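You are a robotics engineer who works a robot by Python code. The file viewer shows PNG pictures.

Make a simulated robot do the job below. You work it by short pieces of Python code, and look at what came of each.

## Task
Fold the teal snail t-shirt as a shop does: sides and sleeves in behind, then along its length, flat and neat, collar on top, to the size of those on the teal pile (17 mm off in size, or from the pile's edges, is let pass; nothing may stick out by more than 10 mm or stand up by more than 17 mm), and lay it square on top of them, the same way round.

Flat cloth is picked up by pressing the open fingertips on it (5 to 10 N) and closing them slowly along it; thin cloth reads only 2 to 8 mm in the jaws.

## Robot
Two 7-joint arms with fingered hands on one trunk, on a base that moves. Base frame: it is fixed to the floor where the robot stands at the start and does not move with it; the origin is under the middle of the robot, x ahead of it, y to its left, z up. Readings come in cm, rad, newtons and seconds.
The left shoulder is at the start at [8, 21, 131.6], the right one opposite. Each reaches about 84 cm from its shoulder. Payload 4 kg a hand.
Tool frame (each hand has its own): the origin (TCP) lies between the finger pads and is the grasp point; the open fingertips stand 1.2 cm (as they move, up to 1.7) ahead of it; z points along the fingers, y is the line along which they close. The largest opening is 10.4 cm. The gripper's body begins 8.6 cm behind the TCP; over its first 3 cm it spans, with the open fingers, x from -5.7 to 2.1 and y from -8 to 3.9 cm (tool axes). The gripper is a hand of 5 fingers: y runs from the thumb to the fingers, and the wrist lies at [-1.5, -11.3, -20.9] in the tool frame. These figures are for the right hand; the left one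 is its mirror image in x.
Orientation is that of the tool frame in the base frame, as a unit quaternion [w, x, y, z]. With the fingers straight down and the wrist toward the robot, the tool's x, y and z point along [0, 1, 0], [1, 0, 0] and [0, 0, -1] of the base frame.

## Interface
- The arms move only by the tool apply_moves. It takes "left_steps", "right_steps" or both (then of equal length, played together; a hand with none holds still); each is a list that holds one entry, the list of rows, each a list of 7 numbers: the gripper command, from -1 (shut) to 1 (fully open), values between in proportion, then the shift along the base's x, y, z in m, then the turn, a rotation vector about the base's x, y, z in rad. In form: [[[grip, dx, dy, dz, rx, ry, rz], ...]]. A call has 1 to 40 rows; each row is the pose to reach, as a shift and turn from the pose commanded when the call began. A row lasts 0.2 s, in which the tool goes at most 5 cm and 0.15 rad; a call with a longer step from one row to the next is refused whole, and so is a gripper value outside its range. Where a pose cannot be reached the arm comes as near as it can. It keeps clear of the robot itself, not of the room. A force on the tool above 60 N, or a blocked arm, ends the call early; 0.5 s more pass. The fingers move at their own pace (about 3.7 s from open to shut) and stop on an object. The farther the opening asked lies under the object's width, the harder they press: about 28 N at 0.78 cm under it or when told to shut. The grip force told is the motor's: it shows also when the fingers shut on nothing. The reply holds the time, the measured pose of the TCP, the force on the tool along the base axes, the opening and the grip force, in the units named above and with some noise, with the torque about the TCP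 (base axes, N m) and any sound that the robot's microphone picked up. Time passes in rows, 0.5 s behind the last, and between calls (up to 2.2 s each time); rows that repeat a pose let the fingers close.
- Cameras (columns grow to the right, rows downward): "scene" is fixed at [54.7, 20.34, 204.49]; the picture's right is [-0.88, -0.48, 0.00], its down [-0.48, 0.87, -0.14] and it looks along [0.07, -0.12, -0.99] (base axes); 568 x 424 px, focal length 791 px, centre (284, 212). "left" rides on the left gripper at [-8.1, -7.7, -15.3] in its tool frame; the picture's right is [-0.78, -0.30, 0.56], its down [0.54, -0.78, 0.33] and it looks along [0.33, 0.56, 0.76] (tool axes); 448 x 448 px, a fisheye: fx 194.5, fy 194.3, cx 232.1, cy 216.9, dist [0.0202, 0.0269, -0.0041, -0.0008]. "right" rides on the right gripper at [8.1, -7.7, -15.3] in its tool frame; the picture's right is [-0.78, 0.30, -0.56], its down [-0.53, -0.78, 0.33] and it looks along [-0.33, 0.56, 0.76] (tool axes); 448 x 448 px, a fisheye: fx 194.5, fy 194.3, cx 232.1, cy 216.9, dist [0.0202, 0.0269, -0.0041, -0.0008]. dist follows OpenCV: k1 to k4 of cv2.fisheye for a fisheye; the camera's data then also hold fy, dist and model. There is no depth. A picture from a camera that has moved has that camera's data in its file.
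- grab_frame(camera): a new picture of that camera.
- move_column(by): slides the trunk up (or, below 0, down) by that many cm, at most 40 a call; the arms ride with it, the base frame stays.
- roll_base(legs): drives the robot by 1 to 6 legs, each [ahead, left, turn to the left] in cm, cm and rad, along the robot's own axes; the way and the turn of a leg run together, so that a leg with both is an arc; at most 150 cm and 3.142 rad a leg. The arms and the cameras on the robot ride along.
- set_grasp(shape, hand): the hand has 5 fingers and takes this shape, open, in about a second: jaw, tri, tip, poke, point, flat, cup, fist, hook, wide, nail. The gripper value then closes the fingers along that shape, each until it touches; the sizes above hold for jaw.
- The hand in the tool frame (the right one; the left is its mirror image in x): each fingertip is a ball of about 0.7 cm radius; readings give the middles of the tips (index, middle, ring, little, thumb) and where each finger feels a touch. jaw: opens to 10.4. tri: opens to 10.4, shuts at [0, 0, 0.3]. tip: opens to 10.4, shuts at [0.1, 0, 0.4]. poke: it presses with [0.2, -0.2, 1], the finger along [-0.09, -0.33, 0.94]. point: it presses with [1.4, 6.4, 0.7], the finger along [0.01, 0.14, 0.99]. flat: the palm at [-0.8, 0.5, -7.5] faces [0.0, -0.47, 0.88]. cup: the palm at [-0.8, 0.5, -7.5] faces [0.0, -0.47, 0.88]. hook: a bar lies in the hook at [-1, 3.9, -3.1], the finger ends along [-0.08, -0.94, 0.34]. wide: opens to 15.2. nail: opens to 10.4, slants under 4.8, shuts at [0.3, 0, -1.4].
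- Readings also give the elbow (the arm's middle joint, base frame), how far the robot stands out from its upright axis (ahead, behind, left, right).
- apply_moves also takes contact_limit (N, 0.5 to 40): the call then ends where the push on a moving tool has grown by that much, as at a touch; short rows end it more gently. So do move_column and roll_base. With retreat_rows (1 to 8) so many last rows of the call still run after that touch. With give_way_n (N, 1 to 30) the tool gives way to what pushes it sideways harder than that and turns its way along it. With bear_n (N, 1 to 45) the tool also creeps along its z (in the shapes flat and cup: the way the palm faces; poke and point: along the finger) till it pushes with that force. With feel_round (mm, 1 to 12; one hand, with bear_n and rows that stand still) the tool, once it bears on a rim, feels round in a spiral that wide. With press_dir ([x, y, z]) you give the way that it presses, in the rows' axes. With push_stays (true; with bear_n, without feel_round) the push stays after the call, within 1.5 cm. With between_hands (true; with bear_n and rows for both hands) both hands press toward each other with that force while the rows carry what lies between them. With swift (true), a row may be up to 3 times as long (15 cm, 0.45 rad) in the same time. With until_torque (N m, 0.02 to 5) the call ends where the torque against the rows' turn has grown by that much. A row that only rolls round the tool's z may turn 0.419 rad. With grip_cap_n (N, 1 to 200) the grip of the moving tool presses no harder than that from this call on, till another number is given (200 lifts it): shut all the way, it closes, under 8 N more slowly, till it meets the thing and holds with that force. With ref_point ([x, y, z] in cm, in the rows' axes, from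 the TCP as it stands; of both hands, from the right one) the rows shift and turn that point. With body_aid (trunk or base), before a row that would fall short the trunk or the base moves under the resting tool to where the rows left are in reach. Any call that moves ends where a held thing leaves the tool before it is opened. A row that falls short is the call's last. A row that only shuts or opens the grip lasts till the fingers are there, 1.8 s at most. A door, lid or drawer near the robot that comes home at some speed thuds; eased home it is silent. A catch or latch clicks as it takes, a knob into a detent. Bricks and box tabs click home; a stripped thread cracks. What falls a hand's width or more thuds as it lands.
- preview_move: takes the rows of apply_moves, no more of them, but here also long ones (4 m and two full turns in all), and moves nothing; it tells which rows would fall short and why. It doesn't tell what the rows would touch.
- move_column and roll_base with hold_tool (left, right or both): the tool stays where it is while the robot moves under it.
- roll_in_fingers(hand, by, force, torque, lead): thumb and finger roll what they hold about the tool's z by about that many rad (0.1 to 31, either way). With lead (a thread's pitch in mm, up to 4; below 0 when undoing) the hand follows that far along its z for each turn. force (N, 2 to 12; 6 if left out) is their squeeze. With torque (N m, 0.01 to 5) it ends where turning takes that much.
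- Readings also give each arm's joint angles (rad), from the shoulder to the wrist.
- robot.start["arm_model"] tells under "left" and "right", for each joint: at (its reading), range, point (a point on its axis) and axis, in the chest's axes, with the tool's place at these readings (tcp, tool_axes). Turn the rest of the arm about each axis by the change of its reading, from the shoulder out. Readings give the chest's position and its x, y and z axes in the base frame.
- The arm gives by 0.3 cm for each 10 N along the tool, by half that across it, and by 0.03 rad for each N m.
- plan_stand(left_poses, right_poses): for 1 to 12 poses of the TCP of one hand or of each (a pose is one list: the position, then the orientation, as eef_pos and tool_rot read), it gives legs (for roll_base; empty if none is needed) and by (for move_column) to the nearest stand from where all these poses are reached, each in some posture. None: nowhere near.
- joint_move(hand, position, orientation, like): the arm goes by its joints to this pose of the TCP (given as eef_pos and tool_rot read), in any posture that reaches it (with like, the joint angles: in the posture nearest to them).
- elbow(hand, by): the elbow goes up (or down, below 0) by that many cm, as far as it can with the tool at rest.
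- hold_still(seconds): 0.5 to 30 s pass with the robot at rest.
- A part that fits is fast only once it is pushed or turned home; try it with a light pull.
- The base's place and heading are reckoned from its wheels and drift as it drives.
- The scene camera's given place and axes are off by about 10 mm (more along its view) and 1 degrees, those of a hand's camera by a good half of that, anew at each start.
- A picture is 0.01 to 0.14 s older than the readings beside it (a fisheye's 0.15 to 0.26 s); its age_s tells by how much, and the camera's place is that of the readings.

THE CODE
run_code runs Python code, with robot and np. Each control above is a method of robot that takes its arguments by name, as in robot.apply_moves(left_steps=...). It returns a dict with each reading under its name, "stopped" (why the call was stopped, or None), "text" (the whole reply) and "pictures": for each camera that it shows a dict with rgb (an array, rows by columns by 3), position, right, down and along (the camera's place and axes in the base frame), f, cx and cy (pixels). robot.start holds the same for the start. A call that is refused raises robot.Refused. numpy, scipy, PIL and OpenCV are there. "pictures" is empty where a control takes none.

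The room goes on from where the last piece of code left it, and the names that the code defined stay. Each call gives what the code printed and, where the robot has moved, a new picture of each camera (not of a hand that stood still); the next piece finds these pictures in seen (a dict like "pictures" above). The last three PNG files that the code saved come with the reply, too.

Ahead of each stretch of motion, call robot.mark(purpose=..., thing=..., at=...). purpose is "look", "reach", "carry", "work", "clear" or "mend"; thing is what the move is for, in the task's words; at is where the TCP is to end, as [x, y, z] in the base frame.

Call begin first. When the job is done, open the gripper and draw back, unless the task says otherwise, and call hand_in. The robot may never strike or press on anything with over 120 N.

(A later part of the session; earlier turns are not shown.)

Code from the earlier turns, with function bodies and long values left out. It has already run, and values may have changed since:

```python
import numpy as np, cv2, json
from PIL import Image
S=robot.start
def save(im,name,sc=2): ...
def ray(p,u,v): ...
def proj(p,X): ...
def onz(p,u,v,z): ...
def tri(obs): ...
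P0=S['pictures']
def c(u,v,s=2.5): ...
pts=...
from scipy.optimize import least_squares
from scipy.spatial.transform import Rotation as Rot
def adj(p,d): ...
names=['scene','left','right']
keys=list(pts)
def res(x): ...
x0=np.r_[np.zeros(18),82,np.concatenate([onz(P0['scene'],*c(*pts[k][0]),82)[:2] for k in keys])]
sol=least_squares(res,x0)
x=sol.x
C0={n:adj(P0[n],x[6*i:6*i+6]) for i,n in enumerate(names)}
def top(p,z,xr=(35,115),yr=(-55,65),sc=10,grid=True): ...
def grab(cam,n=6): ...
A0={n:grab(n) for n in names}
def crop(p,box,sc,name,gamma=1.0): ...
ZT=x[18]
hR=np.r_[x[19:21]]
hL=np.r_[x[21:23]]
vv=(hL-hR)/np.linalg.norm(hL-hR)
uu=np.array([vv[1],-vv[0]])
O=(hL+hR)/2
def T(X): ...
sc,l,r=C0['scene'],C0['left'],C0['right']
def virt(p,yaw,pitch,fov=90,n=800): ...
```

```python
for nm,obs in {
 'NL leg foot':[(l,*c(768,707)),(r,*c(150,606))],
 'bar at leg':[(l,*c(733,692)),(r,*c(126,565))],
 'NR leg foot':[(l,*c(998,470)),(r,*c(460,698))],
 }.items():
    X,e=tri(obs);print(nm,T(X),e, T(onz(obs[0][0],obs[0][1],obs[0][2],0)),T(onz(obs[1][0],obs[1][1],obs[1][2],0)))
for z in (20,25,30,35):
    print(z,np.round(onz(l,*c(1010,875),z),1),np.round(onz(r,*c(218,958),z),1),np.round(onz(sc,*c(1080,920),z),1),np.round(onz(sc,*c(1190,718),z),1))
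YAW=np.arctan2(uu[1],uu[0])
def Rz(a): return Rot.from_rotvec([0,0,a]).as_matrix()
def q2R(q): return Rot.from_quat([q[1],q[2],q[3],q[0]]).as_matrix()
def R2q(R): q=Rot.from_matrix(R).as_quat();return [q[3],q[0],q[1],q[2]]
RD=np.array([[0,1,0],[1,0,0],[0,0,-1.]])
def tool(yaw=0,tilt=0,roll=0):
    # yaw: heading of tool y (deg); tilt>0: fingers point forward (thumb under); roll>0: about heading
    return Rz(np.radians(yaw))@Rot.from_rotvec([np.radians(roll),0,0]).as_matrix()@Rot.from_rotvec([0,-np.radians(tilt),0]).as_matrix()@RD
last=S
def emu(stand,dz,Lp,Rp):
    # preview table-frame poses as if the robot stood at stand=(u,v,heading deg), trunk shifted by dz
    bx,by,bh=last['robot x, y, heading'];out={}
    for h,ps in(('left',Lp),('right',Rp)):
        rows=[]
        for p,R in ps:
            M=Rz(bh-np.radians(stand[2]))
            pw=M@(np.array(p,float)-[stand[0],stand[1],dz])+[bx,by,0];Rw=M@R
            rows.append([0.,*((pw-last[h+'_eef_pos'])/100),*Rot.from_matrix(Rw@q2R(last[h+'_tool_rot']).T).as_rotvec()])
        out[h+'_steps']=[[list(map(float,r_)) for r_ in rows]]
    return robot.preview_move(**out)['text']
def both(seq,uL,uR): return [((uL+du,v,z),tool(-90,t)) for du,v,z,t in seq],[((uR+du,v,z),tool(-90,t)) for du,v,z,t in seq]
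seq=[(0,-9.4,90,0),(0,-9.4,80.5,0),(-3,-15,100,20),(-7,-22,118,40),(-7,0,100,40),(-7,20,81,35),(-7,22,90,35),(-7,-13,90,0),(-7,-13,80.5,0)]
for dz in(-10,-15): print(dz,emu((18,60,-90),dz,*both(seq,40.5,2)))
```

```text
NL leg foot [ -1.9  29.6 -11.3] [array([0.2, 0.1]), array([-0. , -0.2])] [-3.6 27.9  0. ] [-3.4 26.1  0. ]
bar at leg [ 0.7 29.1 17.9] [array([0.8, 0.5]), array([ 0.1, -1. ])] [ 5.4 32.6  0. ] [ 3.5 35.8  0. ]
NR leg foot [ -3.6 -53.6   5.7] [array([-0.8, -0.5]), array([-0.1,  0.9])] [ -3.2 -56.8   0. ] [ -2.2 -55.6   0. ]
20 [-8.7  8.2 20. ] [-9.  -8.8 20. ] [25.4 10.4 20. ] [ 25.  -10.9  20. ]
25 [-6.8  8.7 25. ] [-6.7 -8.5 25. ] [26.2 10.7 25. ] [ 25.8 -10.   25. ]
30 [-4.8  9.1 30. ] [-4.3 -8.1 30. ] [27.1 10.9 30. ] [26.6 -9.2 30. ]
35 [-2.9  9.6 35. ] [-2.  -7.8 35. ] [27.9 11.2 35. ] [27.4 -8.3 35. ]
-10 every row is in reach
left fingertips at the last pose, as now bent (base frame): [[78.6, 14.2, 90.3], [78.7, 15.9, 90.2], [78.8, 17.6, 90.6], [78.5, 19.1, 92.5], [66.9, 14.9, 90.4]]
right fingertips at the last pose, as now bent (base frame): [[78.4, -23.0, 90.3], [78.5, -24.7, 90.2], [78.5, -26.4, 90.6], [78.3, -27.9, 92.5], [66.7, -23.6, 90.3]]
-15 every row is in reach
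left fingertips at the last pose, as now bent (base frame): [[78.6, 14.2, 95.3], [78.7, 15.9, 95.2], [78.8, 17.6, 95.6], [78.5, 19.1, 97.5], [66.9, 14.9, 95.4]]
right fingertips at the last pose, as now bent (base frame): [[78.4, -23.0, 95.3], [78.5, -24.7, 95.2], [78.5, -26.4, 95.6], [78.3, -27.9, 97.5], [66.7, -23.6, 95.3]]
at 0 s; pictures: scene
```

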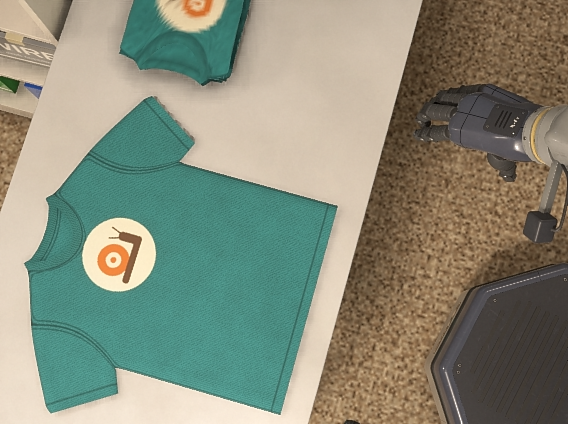

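```python
# length fold from the front, and grip at the edge
def sym(seq,vc,hw,yo):
    return [((u,vc+hw,z),tool(-yo,t)) for u,z,t in seq],[((u,vc-hw,z),tool(yo,t)) for u,z,t in seq]
seq=[(34,90,0),(34,80.5,0),(25,95,10),(14,102,25),(0,90,50),(-7,80.5,70),(-7,80,85),(0,105,40)]
for st in(-40,-46,-52):
  for yo in (15,25):
    print(st,yo,emu((st,11,0),-15,*sym(seq,11,7.5,yo)).split('left fingertips')[0])
# lay on the pile
seq=[(-40,108,30),(-52,106,30),(-42,95,35),(-31,84,35),(-24,88,35)]
for st in [(-24,-15,-45),(-24,-8,-60),(-22,-15,-60),(-26,-18,-35)]:
    Lp=[((39,v,z),tool(-90-20,t)) for v,z,t in seq];Rp=[((24.5,v,z),tool(-90+20,t)) for v,z,t in seq]
    print(st,emu(st,-12,Lp,Rp).split('left fingertips')[0])
```

```text
-40 15 left hand would fall short: row 8 (row 8: the arm would meet the robot's body; short by 4.2 cm and 0.122 rad; the last pose is in reach with the trunk moved by 5.0 cm; with body_aid the robot looks for a place from which the rows are in reach)
right hand would fall short: row 8 (row 8: the arm would meet the robot's body; short by 4.6 cm and 0.14 rad; the last pose is in reach with the trunk moved by 10.0 cm; with body_aid the robot looks for a place from which the rows are in reach)

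-40 25 left hand would fall short: row 8 (row 8: the arm would meet the robot's body; short by 4.3 cm and 0.14 rad; the last pose is in reach with the trunk moved by 5.0 cm; with body_aid the robot looks for a place from which the rows are in reach)
right hand would fall short: row 8 (row 8: the arm would meet the robot's body; short by 4.6 cm and 0.14 rad; the last pose is in reach with the trunk moved by 5.0 cm; with body_aid the robot looks for a place from which the rows are in reach)

-46 15 left hand would fall short: row 1, 2 (row 1: joint 4 at its end (1 is at the shoulder); short by 2.3 cm and 0.017 rad; another posture of the arm reaches the last pose; with body_aid the robot looks for a place from which the rows are in reach)
right hand would fall short: row 1, 2 (row 1: joint 4 at its end (1 is at the shoulder); short by 1.9 cm and 0.017 rad; another posture of the arm reaches the last pose; with body_aid the robot looks for a place from which the rows are in reach)

-46 25 left hand would fall short: row 1, 2, 3 (row 1: joint 4 at its end (1 is at the shoulder); short by 2.9 cm and 0.035 rad; another posture of the arm reaches the last pose; with body_aid the robot looks for a place from which the rows are in reach)
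right hand would fall short: row 1, 2, 3 (row 1: joint 4 at its end (1 is at the shoulder); short by 2.5 cm and 0.035 rad; another posture of the arm reaches the last pose; with body_aid the robot looks for a place from which the rows are in reach)

-52 15 left hand would fall short: row 1, 2, 3 (row 1: joint 4 at its end (1 is at the shoulder); short by 8.3 cm and 0.035 rad; another posture of the arm reaches the last pose; with body_aid the robot looks for a place from which the rows are in reach)
right hand would fall short: row 1, 2, 3 (row 1: joint 4 at its end (1 is at the shoulder); short by 7.8 cm and 0.052 rad; another posture of the arm reaches the last pose; with body_aid the robot looks for a place from which the rows are in reach)

-52 25 left hand would fall short: row 1, 2, 3, 6 (row 1: joint 4 at its end (1 is at the shoulder); short by 8.8 cm and 0.07 rad; another posture of the arm reaches the last pose; with body_aid the robot looks for a place from which the rows are in reach)
right hand would fall short: row 1, 2, 3 (row 1: joint 4 at its end (1 is at the shoulder); short by 8.2 cm and 0.087 rad; another posture of the arm reaches the last pose; with body_aid the robot looks for a place from which the rows are in reach)

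(-24, -15, -45) right hand would fall short: row 5 (row 5: joint 4 at its end (1 is at the shoulder); short by 5.1 cm and 0.0 rad; no clear posture reaches the last pose from here; it does with the base 7.1 cm ahead and 7.1 to the left; it does with the tool turned by [0.436, 0.209, 0.209] rad about the base axes; with body_aid the robot looks for a place from which the rows are in reach)

(-24, -8, -60) right hand would fall short: row 4, 5 (row 4: joint 4 at its end (1 is at the shoulder); short by 1.1 cm and 0.0 rad; no clear posture reaches the last pose from here; it does with the base 0.0 cm ahead and 10.0 to the left; it does with the tool turned by [0.367, 0.314, 0.209] rad about the base axes; with body_aid the robot looks for a place from which the rows are in reach)

(-22, -15, -60) right hand would fall short: row 4, 5 (row 4: joint 4 at its end (1 is at the shoulder); short by 1.8 cm and 0.0 rad; no clear posture reaches the last pose from here; it does with the base 0.0 cm ahead and 10.0 to the left; it does with the tool turned by [0.419, -0.07, 0.297] rad about the base axes; with body_aid the robot looks for a place from which the rows are in reach)

(-26, -18, -35) left hand would fall short: row 2, 4 (row 2: joint 4 at its end (1 is at the shoulder); short by 2.7 cm and 0.0 rad; another posture of the arm reaches the last pose; with body_aid the robot looks for a place from which the rows are in reach)
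right hand would fall short: row 5 (row 5: joint 4 at its end (1 is at the shoulder); short by 8.0 cm and 0.0 rad; the last pose is in reach with the trunk moved by -30.0 cm; with body_aid the robot looks for a place from which the rows are in reach)
at 0 s; pictures: scene
```

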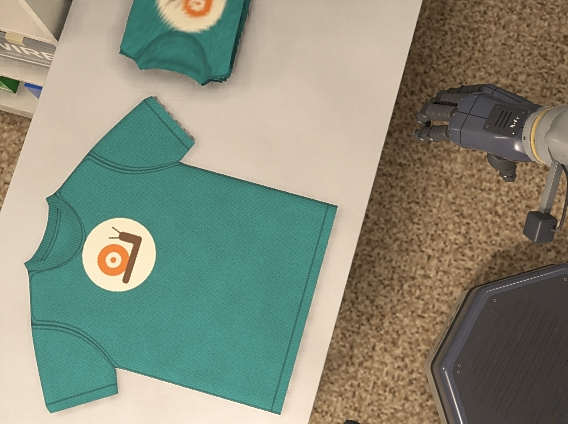

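```python
# table frame <-> reckoned base frame
TF={'O':O.copy(),'yaw':YAW}
def t2w(p): p=np.asarray(p,float);return Rz(TF['yaw'])@p+np.r_[TF['O'],0]
def w2t(p): return Rz(-TF['yaw'])@(np.asarray(p,float)-np.r_[TF['O'],0])
def leg_to(cur,tgt):
    d=Rz(-cur[2])[:2,:2]@(np.array(tgt[:2])-cur[:2]);a=tgt[2]-cur[2]
    if abs(a)<1e-6: return [float(d[0]),float(d[1]),0.]
    V=np.array([[np.sin(a),-(1-np.cos(a))],[1-np.cos(a),np.sin(a)]])/a
    w=np.linalg.solve(V,d);return [float(w[0]),float(w[1]),float(a)]
def standw(u,v,h): return np.r_[t2w([u,v,0])[:2],TF['yaw']+np.radians(h)]
def show(r):
    global last
    last=r
    print('t',r['time_s'],'stopped:',r['stopped'],'base',r['robot x, y, heading'],'chest z',r['chest position'][2])
    for h in('left','right'):
        print(h,np.round(w2t(r[h+'_eef_pos']),2),'open',r[h+'_opening'],'grip',r[h+'_finger_force'],'F',r[h+'_wrist_force'],'elbow',np.round(w2t(r[h+'_elbow']),0))
robot.mark(purpose='reach',thing='teal snail t-shirt, right side fold line',at=[float(a) for a in t2w([21,-9.4,81])])
lg=leg_to(np.array(S['robot x, y, heading']),standw(-25,72,-70));print(lg)
r_=robot.roll_base(legs=[lg]);show(r_);print(r_['text'])
print(standw(-25,72,-70))
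```

```text
[-25.271338849255688, 80.1504514812519, -0.987512825541978]
t 5.1 stopped: None base [14.14, 76.32, -1.016] chest z 131.56
left [ 10.35  41.46 108.28] open 10.38 grip 0.0 F [1.1, -2.5, -2.1] elbow [ 15.  74. 109.]
right [-20.58  21.46 109.35] open 10.38 grip 0.0 F [0.5, 1.0, -0.2] elbow [-25.  53. 109.]
time_s: 5.1
left_eef_pos: [56.69, 57.31, 108.28]
left_tool_rot: [0.0, 0.962, 0.274, -0.002]
left_wrist_force: [1.1, -2.5, -2.1]
left_ft_torque: [0.22, 0.1, 0.05]
left_opening: 10.38
left_finger_force: 0.0
left_shape: jaw
left_fingertips: [[-0.55, 5.75, 0.28], [1.16, 5.87, 0.38], [2.72, 6.07, 0.06], [4.3, 5.79, -1.91], [0.05, -5.86, 0.23]]
left_joint angles: [1.403, 0.737, -1.265, 2.32, 0.677, -1.707, 0.424]
left_elbow: [53.7, 89.8, 108.9]
right_eef_pos: [31.12, 30.81, 109.35]
right_tool_rot: [-0.001, 0.962, 0.274, -0.001]
right_wrist_force: [0.5, 1.0, -0.2]
right_ft_torque: [-0.33, 0.15, -0.12]
right_opening: 10.38
right_finger_force: 0.0
right_shape: jaw
right_fingertips: [[0.68, 5.76, 0.26], [-1.02, 5.91, 0.36], [-2.81, 5.91, 0.0], [-4.29, 5.77, -1.86], [-0.04, -5.87, 0.21]]
right_joint angles: [-1.033, 0.752, 0.88, 1.97, -0.621, -1.702, -0.229]
right_elbow: [20.0, 60.4, 108.8]
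trunk travel left (down, up): [-69.1, 14.9]
robot x, y, heading: [14.14, 76.32, -1.016]
stands out: [55.0, 27.0, 48.0, 30.0]
chest position: [14.42, 76.28, 131.56]
chest axes: [[0.5272, -0.8497, -0.0016], [0.8497, 0.5272, -0.0017], [0.0023, -0.0005, 1.0]]
cut short: leg 1
[15.32783541 79.02396906 -0.99251283]
at 5 s; pictures: scene, right, left
```

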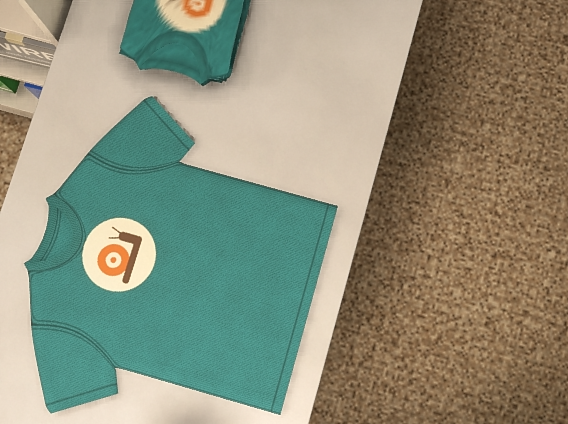

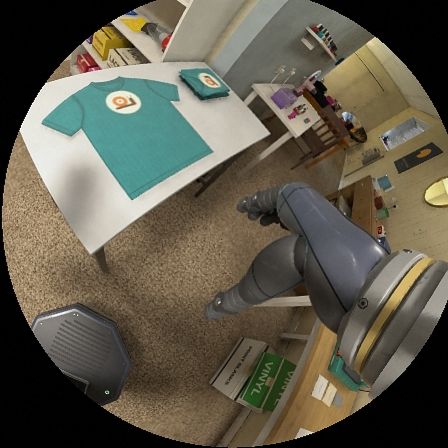

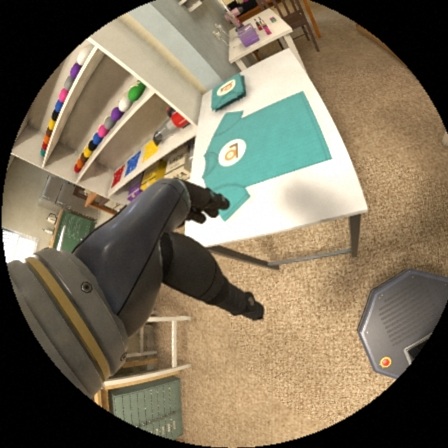

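```python
A1={n:grab(n,4) for n in names}
def topT(p,z,ur=(-15,60),vr=(-65,40),sc=10,step=5,grid=True,gamma=1.):
    us=np.arange(ur[1],ur[0],-1/sc);vs=np.arange(vr[1],vr[0],-1/sc)
    U,V=np.meshgrid(us,vs,indexing='ij')
    X=np.stack([U,V,np.full_like(U,z)],-1)
    if not p.get('tableframe'): X=X@Rz(TF['yaw']).T+np.r_[TF['O'],0]
    uv=proj(p,X).astype(np.float32)
    im=cv2.remap(p['rgb'],uv[...,0],uv[...,1],cv2.INTER_CUBIC)
    if gamma!=1: im=(255*(im/255.)**gamma).astype(np.uint8)
    if grid:
        ov=im.copy()
        for g in range(int(np.ceil(ur[0]/step)*step),int(ur[1]),step):
            k=int(round((ur[1]-g)*sc));cv2.line(ov,(0,k),(im.shape[1],k),(255,255,0),1)
            for m in(im,ov):cv2.putText(m,str(g),(2,k-2),0,.45,(255,0,0),1)
        for g in range(int(np.ceil(vr[0]/step)*step),int(vr[1]),step):
            k=int(round((vr[1]-g)*sc));cv2.line(ov,(k,0),(k,im.shape[0]),(255,255,0),1)
            for m in(im,ov):cv2.putText(m,str(g),(k+2,12),0,.45,(255,0,0),1)
        im=cv2.addWeighted(im,.75,ov,.25,0)
    return im
a=topT(A1['left'],0,(-150,180),(-70,180),3,20);b=topT(A1['right'],0,(-150,180),(-70,180),3,20)
save(np.hstack([a,b]),'a.png',1)
save(A1['left']['rgb'],'l.png',2.5);save(A1['right']['rgb'],'r.png',2.5)
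```

```text
at 5 s; pictures: a.png, l.png, r.png
```

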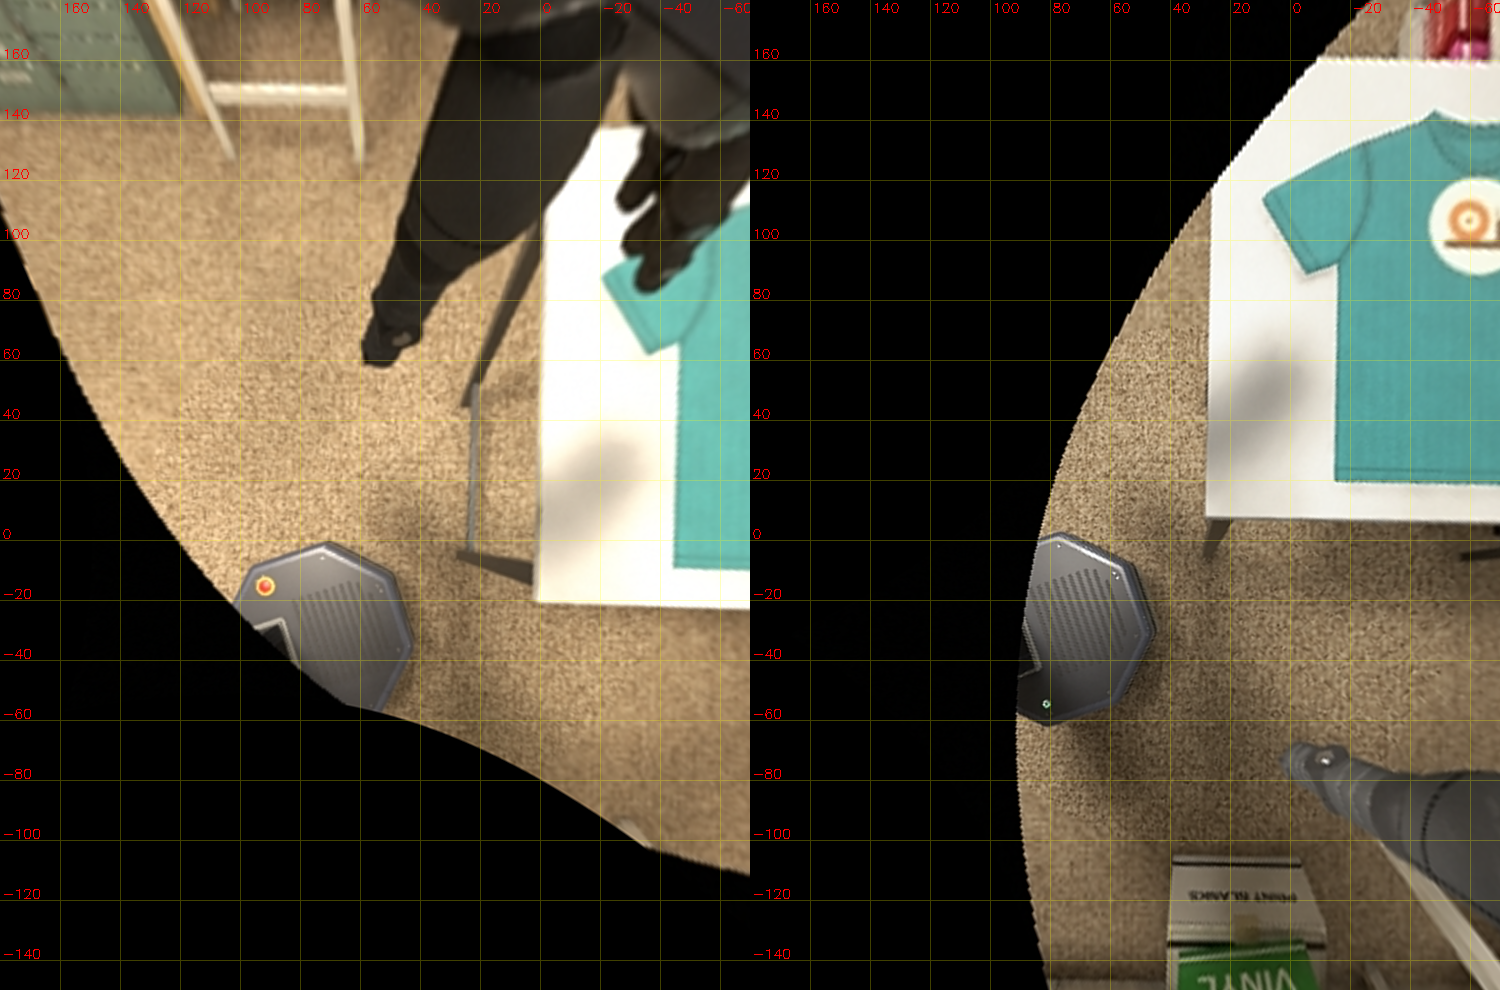

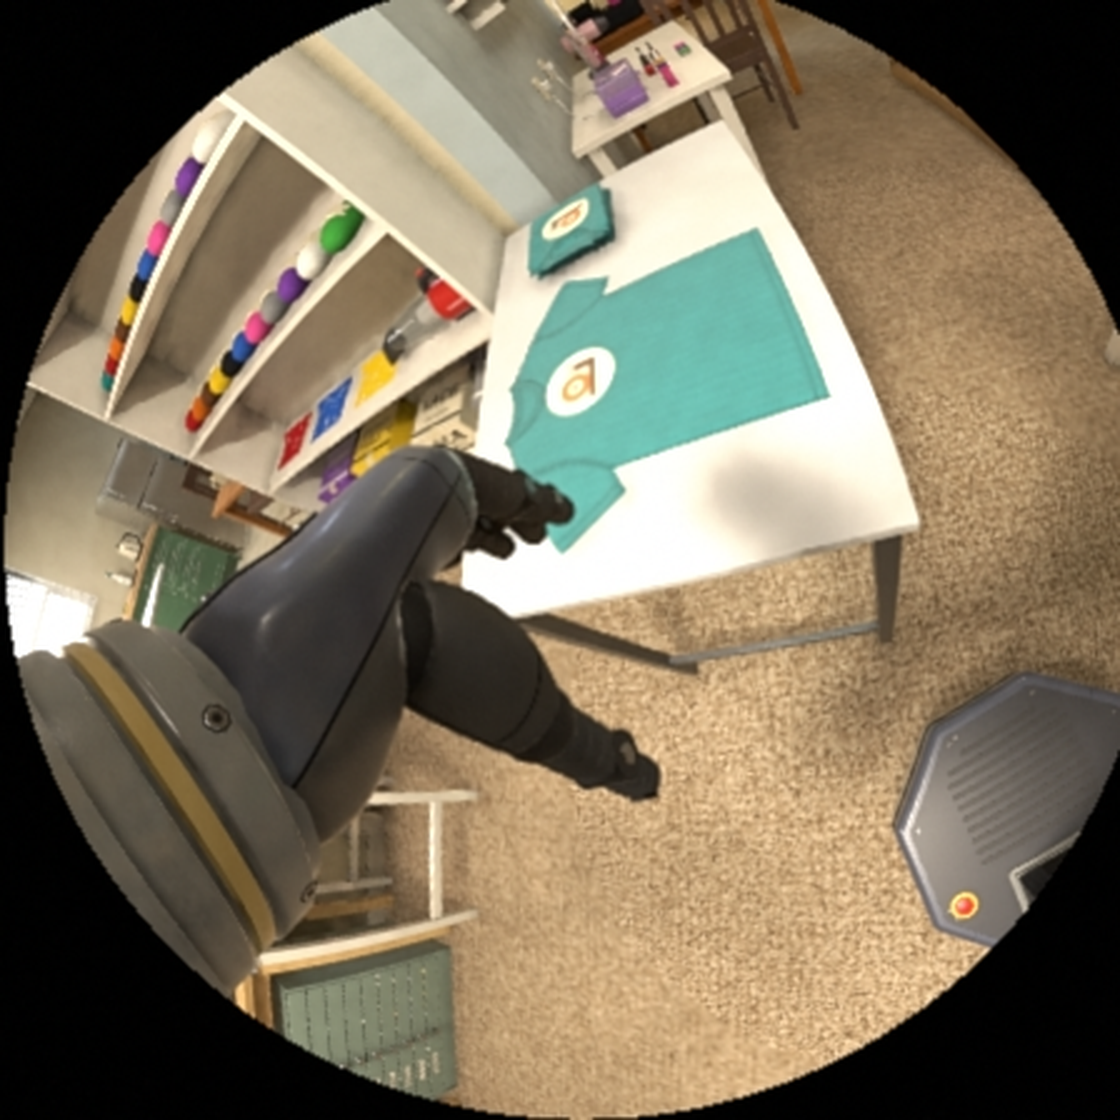

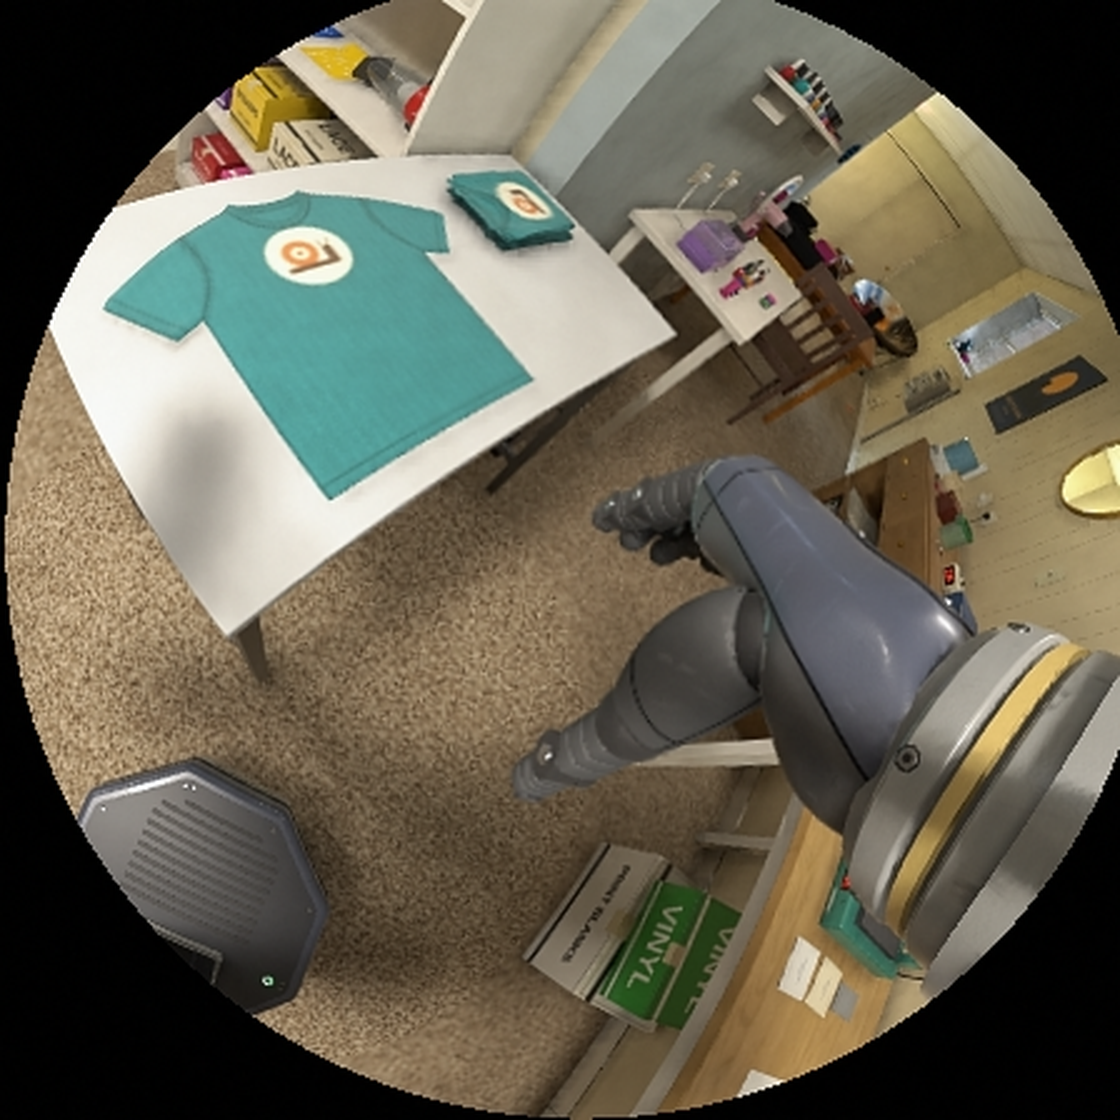

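```python
def chroma(im):
    f=im.astype(np.float32)+8
    return (f[...,0]-f[...,1])/(f[...,0]+f[...,1])
def patch(cam,X,half,sc=10):
    g=np.arange(-half*sc,half*sc+1)/sc
    U,V=np.meshgrid(g,g,indexing='ij')
    P=np.stack([X[0]+U,X[1]+V,np.full_like(U,X[2])],-1)
    uv=proj(cam,P).astype(np.float32)
    return cv2.remap(cam['rgb'],uv[...,0],uv[...,1],cv2.INTER_CUBIC)
def match(ca,cb,X,half=2.5,srch=2.5,sc=10):
    a=cv2.GaussianBlur(chroma(patch(ca,X,half,sc)),(0,0),1.5);b=cv2.GaussianBlur(chroma(patch(cb,X,half+srch,sc)),(0,0),1.)
    m=cv2.matchTemplate(b,a,cv2.TM_CCOEFF_NORMED);i,j=np.unravel_index(m.argmax(),m.shape)
    if min(i,j)==0 or max(i,j)==m.shape[0]-1: return None,0
    di=.5*(m[i-1,j]-m[i+1,j])/(m[i-1,j]-2*m[i,j]+m[i+1,j]);dj=.5*(m[i,j-1]-m[i,j+1])/(m[i,j-1]-2*m[i,j]+m[i,j+1])
    return np.array([X[0]+(i+di)/sc-srch,X[1]+(j+dj)/sc-srch,X[2]]),m[i,j]
CAL={'scene':np.r_[x[:6]],'left':np.zeros(6),'right':np.zeros(6),'z':ZT,'st':{0:np.r_[O,YAW]}}
def camT(p,name,st,cal=None):
    cal=cal or CAL;q=dict(p);d=cal[name]
    if name=='scene':
        q=adj(p,d);s=cal['st'][0]
    else:
        B=np.c_[p['right'],p['down'],p['along']];B2=B@Rot.from_rotvec(d[3:]).as_matrix()
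        q['position']=p['position']+B@d[:3];q['right'],q['down'],q['along']=B2.T;s=cal['st'][st]
    M=Rz(-s[2]);q['position']=M@(q['position']-np.r_[s[:2],0])
    for k in('right','down','along'):q[k]=M@q[k]
    q['tableframe']=True;return q
for i,n in((1,'left'),(2,'right')):
    B=np.c_[P0[n]['right'],P0[n]['down'],P0[n]['along']];CAL[n]=np.r_[B.T@x[6*i:6*i+3],B.T@x[6*i+3:6*i+6]]
LM0=[(0,-16.9),(0,16.9),(26.5,-17),(26.6,17),(34.1,-26.4),(34.1,26.4),(25.2,-20.9),(25.2,20.9),(32,1.3),(30,-3),(45,-5.4),(45,5.5)]
OBS=[]
def addobs(scn,p,name,st,LM,srch=2.5,thr=.93):
    cs=camT(scn,'scene',0);ch=camT(p,name,st);n=0
    for u,v in LM:
        X=np.array([u,v,CAL['z']]);px=proj(ch,X)
        if np.hypot(px[0]-224,px[1]-224)>208: continue
        Y,s=match(cs,ch,X,2.0,srch)
        if s>thr: OBS.append((scn,proj(cs,X),p,name,st,proj(ch,Y)));n+=1
    return n
def solve(zfix=None):
    sts=[k for k in CAL['st'] if k!=0]
    def unpack(y):
        cal={'scene':y[:6],'left':y[6:12],'right':y[12:18],'z':y[18],'st':{0:CAL['st'][0]}}
        for i,k in enumerate(sts):cal['st'][k]=y[19+3*i:22+3*i]
        return cal
    def f(y):
        cal=unpack(y);rr=[];cs=camT(P0['scene'],'scene',0,cal);cache={}
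        for scn,a,p,name,st,b in OBS:
            if id(p) not in cache: cache[id(p)]=camT(p,name,st,cal)
            rr+=list((proj(cache[id(p)],onz(cs,*a,cal['z']))-b)/.4)
        pr=np.r_[y[:3]/.8,y[3:6]/.015,y[6:9]/.4,y[9:12]/.008,y[12:15]/.4,y[15:18]/.008,0 if zfix is None else (y[18]-zfix)/.05]
        return np.r_[rr,pr]
    y0=np.r_[CAL['scene'],CAL['left'],CAL['right'],CAL['z'],np.array([CAL['st'][k] for k in sts]).ravel()]
    s=least_squares(f,y0,loss='soft_l1',x_scale='jac');CAL.update(unpack(s.x))
    e=f(s.x)[:2*len(OBS)]*.4
    print('n',len(OBS),'rms px',np.round(np.sqrt((e**2).mean()),2),'max',np.round(abs(e).max(),2),'z',round(CAL['z'],2),{k:np.round(CAL[k],3) for k in names},{k:np.round(v,3) for k,v in CAL['st'].items()})
CAL['st'][1]=CAL['st'][0].copy()
for it in range(2):
    OBS.clear()
    print([addobs(A1['scene'],A[n],n,st,LM0,3.5 if it==0 else 1.5) for A,st in((A0,0),(A1,1)) for n in('left','right')])
    solve()
def use(st): TF['O']=CAL['st'][st][:2].copy();TF['yaw']=CAL['st'][st][2]
use(1)
lg=leg_to(np.array(last['robot x, y, heading']),standw(18,61,-90));print(lg)
r_=robot.roll_base(legs=[lg]);show(r_);print(r_['text'][-120:],standw(18,61,-90))
```

```text
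[11, 11, 2, 4]
n 28 rms px 0.5 max 2.87 z 79.26 {'scene': array([ 0.874, -0.254, -0.318, -0.009, -0.021,  0.   ]), 'left': array([-0.057,  0.256,  0.124, -0.007, -0.001, -0.003]), 'right': array([ 0.235,  0.056, -0.155,  0.   ,  0.005,  0.003])} {0: array([56.033, 14.588,  0.229]), 1: array([53.647, 11.262,  0.21 ])}
[11, 12, 11, 11]
n 45 rms px 0.43 max 2.79 z 79.35 {'scene': array([ 2.08 , -0.263, -0.309, -0.008, -0.01 , -0.   ]), 'left': array([ 0.018,  0.264,  0.088, -0.009, -0.002, -0.002]), 'right': array([ 0.175,  0.01 , -0.197, -0.001,  0.003,  0.003])} {0: array([56.033, 14.588,  0.229]), 1: array([53.841, 11.4  ,  0.208])}
[18.145933729105604, 41.16046693917979, -0.34704138365085657]
t 8.4 stopped: None base [58.06, 74.82, -1.373] chest z 131.56
left [ 42.84  22.13 108.25] open 10.38 grip 0.1 F [-0.4, 0.6, -2.6] elbow [ 58.  51. 109.]
right [  7.02  13.52 109.32] open 10.38 grip 0.0 F [-0.2, 0.3, 1.0] elbow [ 14.  44. 109.]
sition: [58.31, 74.53, 131.56]
chest axes: [[0.1942, -0.981, -0.0021], [0.981, 0.1942, -0.0019], [0.0023, -0.0017, 1.0]] [58.8716873  74.80077091 -1.36304138]
at 8 s; pictures: scene, right, left
```

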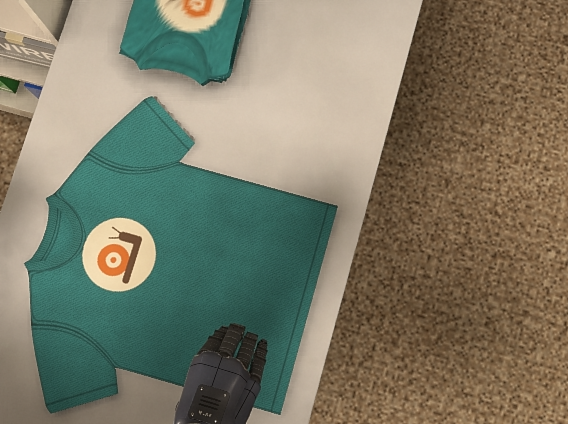

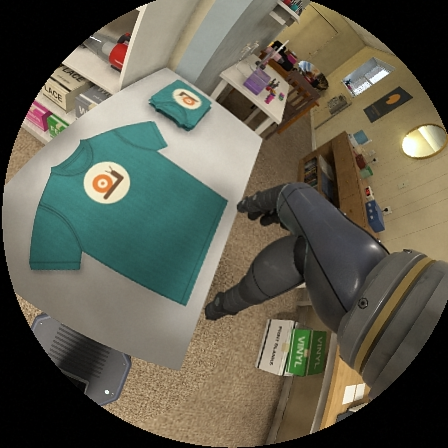

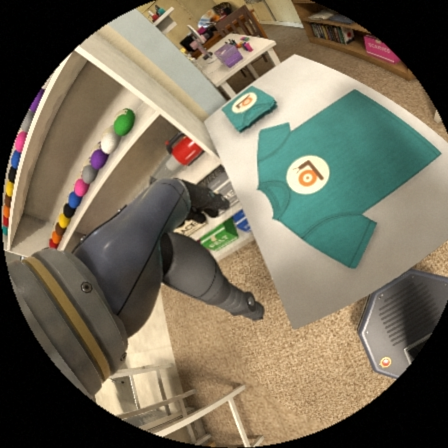

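```python
A2={n:grab(n,4) for n in names}
CAL['st'][2]=CAL['st'][1].copy()
for it in range(3):
    OBS.clear()
    print([addobs(A1['scene'],A[n],n,st,LM0,3.5 if (it==0 and st==2) else 1.2,.95) for A,st in((A0,0),(A1,1),(A2,2)) for n in('left','right')])
    solve()
use(2);show(last)
cs=camT(A1['scene'],'scene',0)
for k in keys: print(k,np.round(onz(cs,*c(*pts[k][0]),CAL['z']),2))
save(topT(cs,CAL['z'],sc=13),'a.png',1)
save(topT(camT(A2['right'],'right',2),CAL['z'],sc=13),'b.png',1)
ims=[topT(camT(A[n],n,st),CAL['z']+3.3,(15,48),(-58,-25),14,step=2) for A,st,n in((A0,0,'right'),(A0,0,'left'),(A1,1,'right'),(A2,2,'right'),(A2,2,'left'))]+[topT(cs,CAL['z']+3.3,(15,48),(-58,-25),14,step=2)]
save(np.vstack([np.hstack(ims[:3]),np.hstack(ims[3:])]),'c.png',1)
```

```text
[8, 10, 8, 9, 11, 12]
n 58 rms px 0.31 max 0.92 z 79.44 {'scene': array([ 0.848, -0.285, -0.217, -0.008, -0.021,  0.   ]), 'left': array([-0.024,  0.157,  0.155, -0.008, -0.003, -0.002]), 'right': array([ 0.142,  0.067, -0.218,  0.001,  0.005,  0.005])} {0: array([56.033, 14.588,  0.229]), 1: array([53.774, 11.284,  0.207]), 2: array([51.887, 11.522,  0.199])}
[8, 11, 8, 10, 11, 12]
n 60 rms px 0.31 max 0.93 z 79.47 {'scene': array([ 0.913, -0.281, -0.224, -0.008, -0.02 ,  0.   ]), 'left': array([-0.012,  0.168,  0.149, -0.008, -0.004, -0.002]), 'right': array([ 0.146,  0.054, -0.221,  0.001,  0.005,  0.005])} {0: array([56.033, 14.588,  0.229]), 1: array([53.769, 11.288,  0.206]), 2: array([51.888, 11.54 ,  0.199])}
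[8, 10, 8, 10, 11, 12]
n 59 rms px 0.31 max 0.91 z 79.46 {'scene': array([ 0.885, -0.298, -0.221, -0.008, -0.02 ,  0.   ]), 'left': array([-0.015,  0.169,  0.152, -0.008, -0.004, -0.002]), 'right': array([ 0.145,  0.054, -0.221,  0.001,  0.005,  0.005])} {0: array([56.033, 14.588,  0.229]), 1: array([53.775, 11.288,  0.206]), 2: array([51.894, 11.535,  0.199])}
t 8.4 stopped: None base [58.06, 74.82, -1.373] chest z 131.56
left [ 44.52  21.99 108.25] open 10.38 grip 0.1 F [-0.4, 0.6, -2.6] elbow [ 59.  51. 109.]
right [  8.78  13.07 109.32] open 10.38 grip 0.0 F [-0.2, 0.3, 1.0] elbow [ 15.  44. 109.]
hemR [ 1.000e-02 -1.669e+01  7.946e+01]
hemL [-3.000e-02  1.699e+01  7.946e+01]
pitR [ 26.42 -16.79  79.46]
pitL [26.51 17.04 79.46]
slvRtop [ 33.9  -26.21  79.46]
slvRbot [ 25.09 -20.68  79.46]
logo [31.36  0.19 79.46]
neckR [45.42 -5.27 79.46]
neckL [45.48  5.61 79.46]
at 8 s; pictures: a.png, b.png, c.png
```

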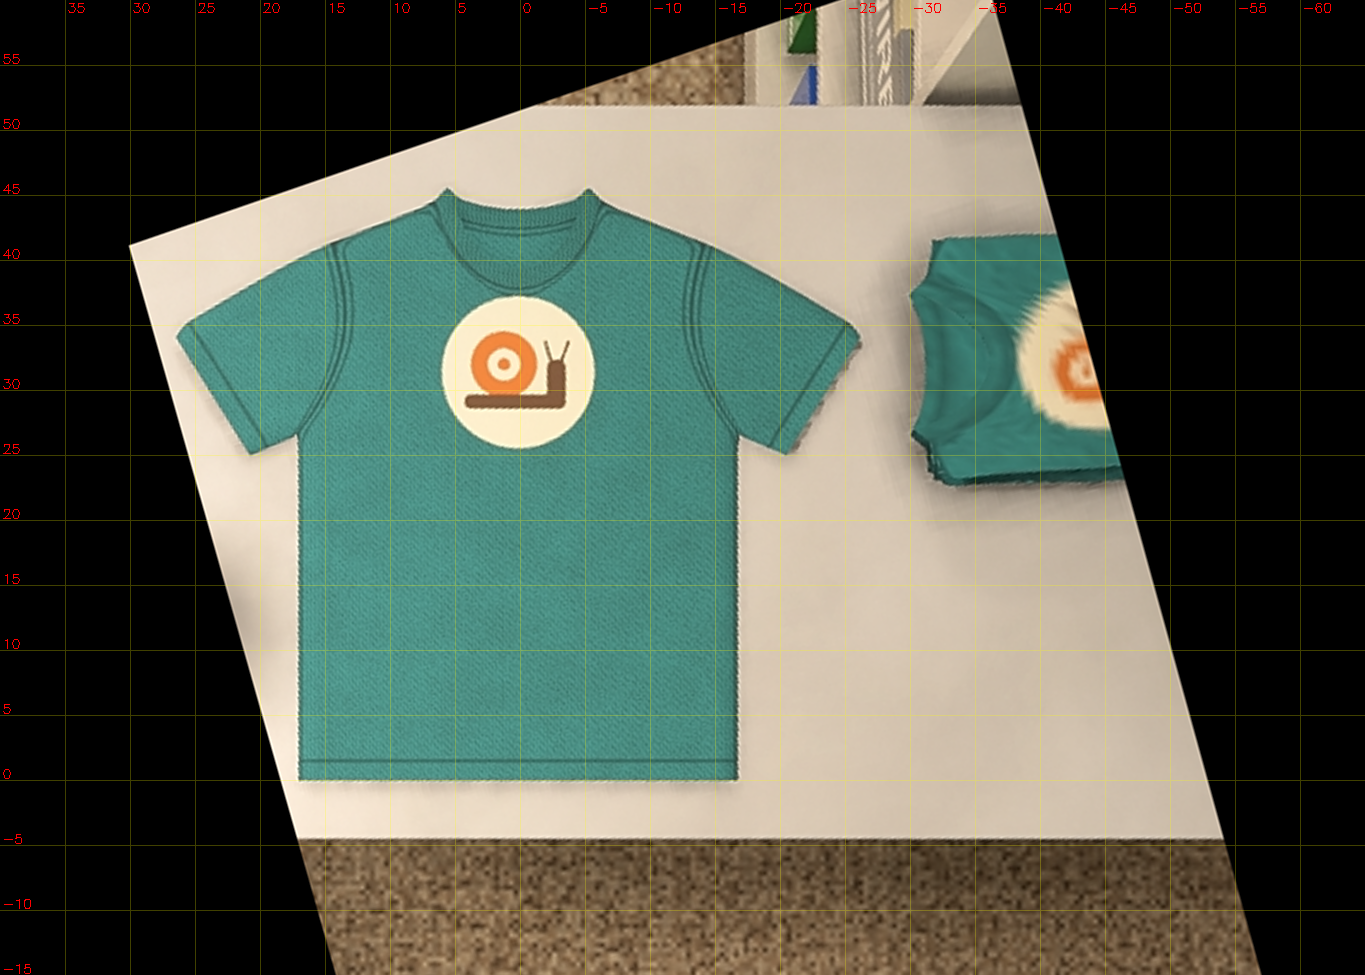

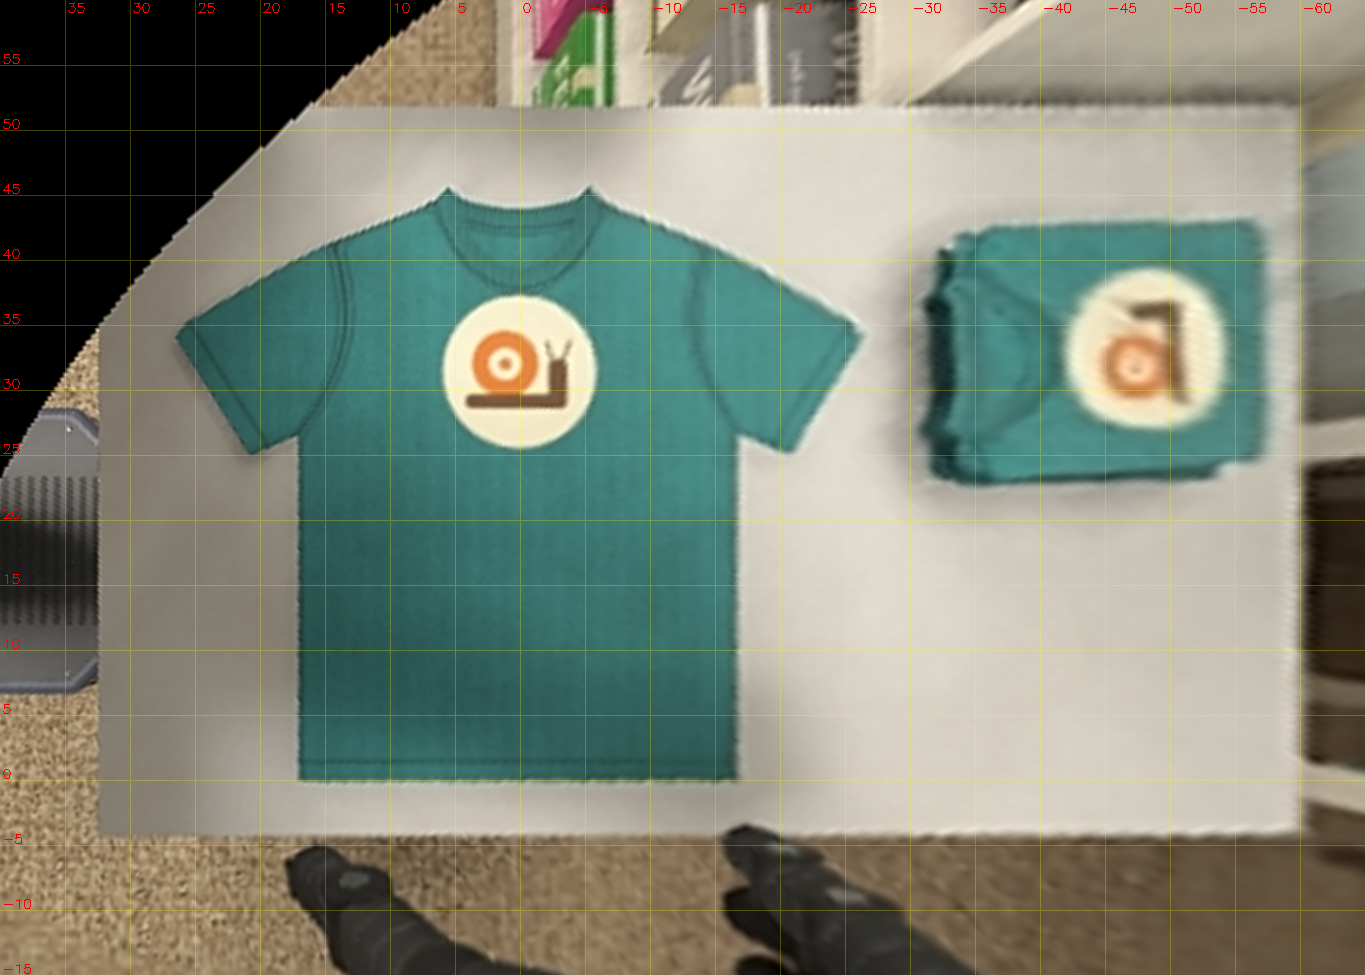

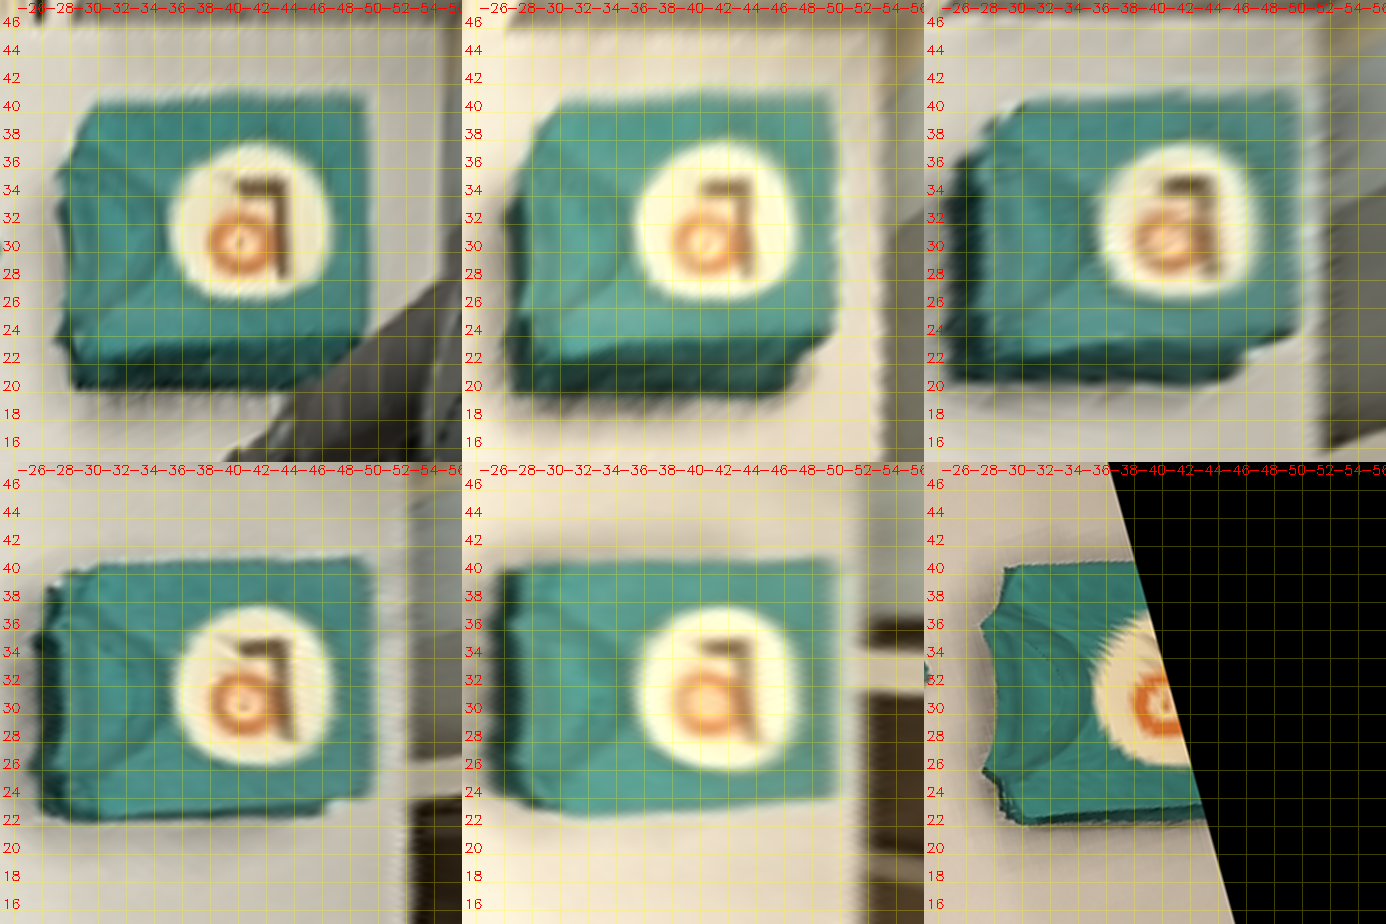

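```python
from scipy.interpolate import PchipInterpolator
from scipy.spatial.transform import Slerp
GR={'left':1.,'right':1.}
def g_of(w): return float(np.clip(w/5.2-1,-1,1))
def cur(h): return w2t(last[h+'_eef_pos']),Rz(-TF['yaw'])@q2R(last[h+'_tool_rot'])
def build(paths,step=3.,astep=.1,ease=True,nmin=1,start=None):
    # paths: {hand:[(pos,R,grip),...]} in table frame, same count for both hands
    W={h:[(*(start[h] if start else cur(h)),GR[h])]+[(np.array(p,float),R,g) for p,R,g in w] for h,w in paths.items()}
    n=len(next(iter(W.values())));dt=[]
    for i in range(n-1):
        dt.append(max(max(np.linalg.norm(w[i+1][0]-w[i][0])/step,Rot.from_matrix(w[i+1][1]@w[i][1].T).magnitude()/astep,.3) for w in W.values()))
    t=np.r_[0,np.cumsum(dt)];N=max(nmin,int(np.ceil(t[-1]*(1.15 if ease else 1))))
    s=np.arange(1,N+1)/N
    if ease: s=.7*s+.3*(s*s*(3-2*s))
    ts=np.minimum(s*t[-1],t[-1]);out={};M=Rz(TF['yaw'])
    for h,w in W.items():
        P=PchipInterpolator(t,np.array([a[0] for a in w]))(ts);Rs=Slerp(t,Rot.from_matrix(np.array([a[1] for a in w])))(ts).as_matrix();G=np.interp(ts,t,[a[2] for a in w])
        out[h+'_steps']=[[[float(g),*map(float,M@(p-w[0][0])/100),*map(float,M@Rot.from_matrix(R@w[0][1].T).as_rotvec())] for p,R,g in zip(P,Rs,G)]]
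    return out
def go(paths,step=3.,astep=.1,pre=True,nmin=1,start=None,ease=True,**kw):
    rows=build(paths,step,astep,ease,nmin,start)
    if pre:
        tx=robot.preview_move(**rows)['text']
        if 'every row is in reach' not in tx: print('NOT RUN:',tx);return None
    r=robot.apply_moves(**rows,**kw)
    for h,w in paths.items(): GR[h]=w[-1][2]
    show(r);extra(r);return r
known=('time_s','left_','right_','trunk','robot x','stands','chest')
def extra(r):
    for ln in r['text'].split('\n'):
        if not ln.startswith(known) or 'touch' in ln: print('  >',ln)
def tips(r=None):
    r=r or last
    for h in('left','right'): print(h,r[h+'_opening'],r[h+'_fingertips'])
def mark(purpose,thing,at): robot.mark(purpose=purpose,thing=thing,at=[float(a) for a in t2w(at)])
mark('reach','teal snail t-shirt, right side fold line at shoulder and hem',[21,-9.2,81])
show(robot.move_column(by=-12))
R0=tool(-90)
go({'left':[((40.5,-9.2,84),R0,g_of(5))],'right':[((2.0,-9.2,84),R0,g_of(5))]})
tips()
```

```text
t 10.4 stopped: None base [58.06, 74.82, -1.373] chest z 119.55
left [44.47 22.03 96.32] open 10.38 grip 0.1 F [-0.5, -1.3, -0.7] elbow [59. 51. 97.]
right [ 8.64 13.13 97.36] open 10.38 grip 0.1 F [0.7, 0.0, 1.1] elbow [15. 44. 97.]
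t 14.1 stopped: None base [58.06, 74.82, -1.373] chest z 119.56
left [40.4  -9.16 83.94] open 5.01 grip 0.2 F [-2.5, -3.3, -0.3] elbow [ 52.  31. 104.]
right [ 1.95 -9.19 83.98] open 5.01 grip 0.0 F [1.2, 1.2, 1.0] elbow [  8.  31. 102.]
  > left joints allow a turn about the tool's z of: [0.873, -1.222]
  > right joints allow a turn about the tool's z of: [1.047, -1.047]
left 5.01 [[-0.69, 3.24, 0.42], [1.08, 3.38, 0.49], [2.64, 3.28, 0.06], [4.17, 3.57, -1.22], [0.03, -3.3, 0.33]]
right 5.01 [[0.6, 3.25, 0.35], [-1.16, 3.2, 0.41], [-2.65, 3.29, 0.05], [-4.3, 3.36, -1.2], [-0.02, -3.29, 0.28]]
at 14 s; pictures: scene, right, left
```

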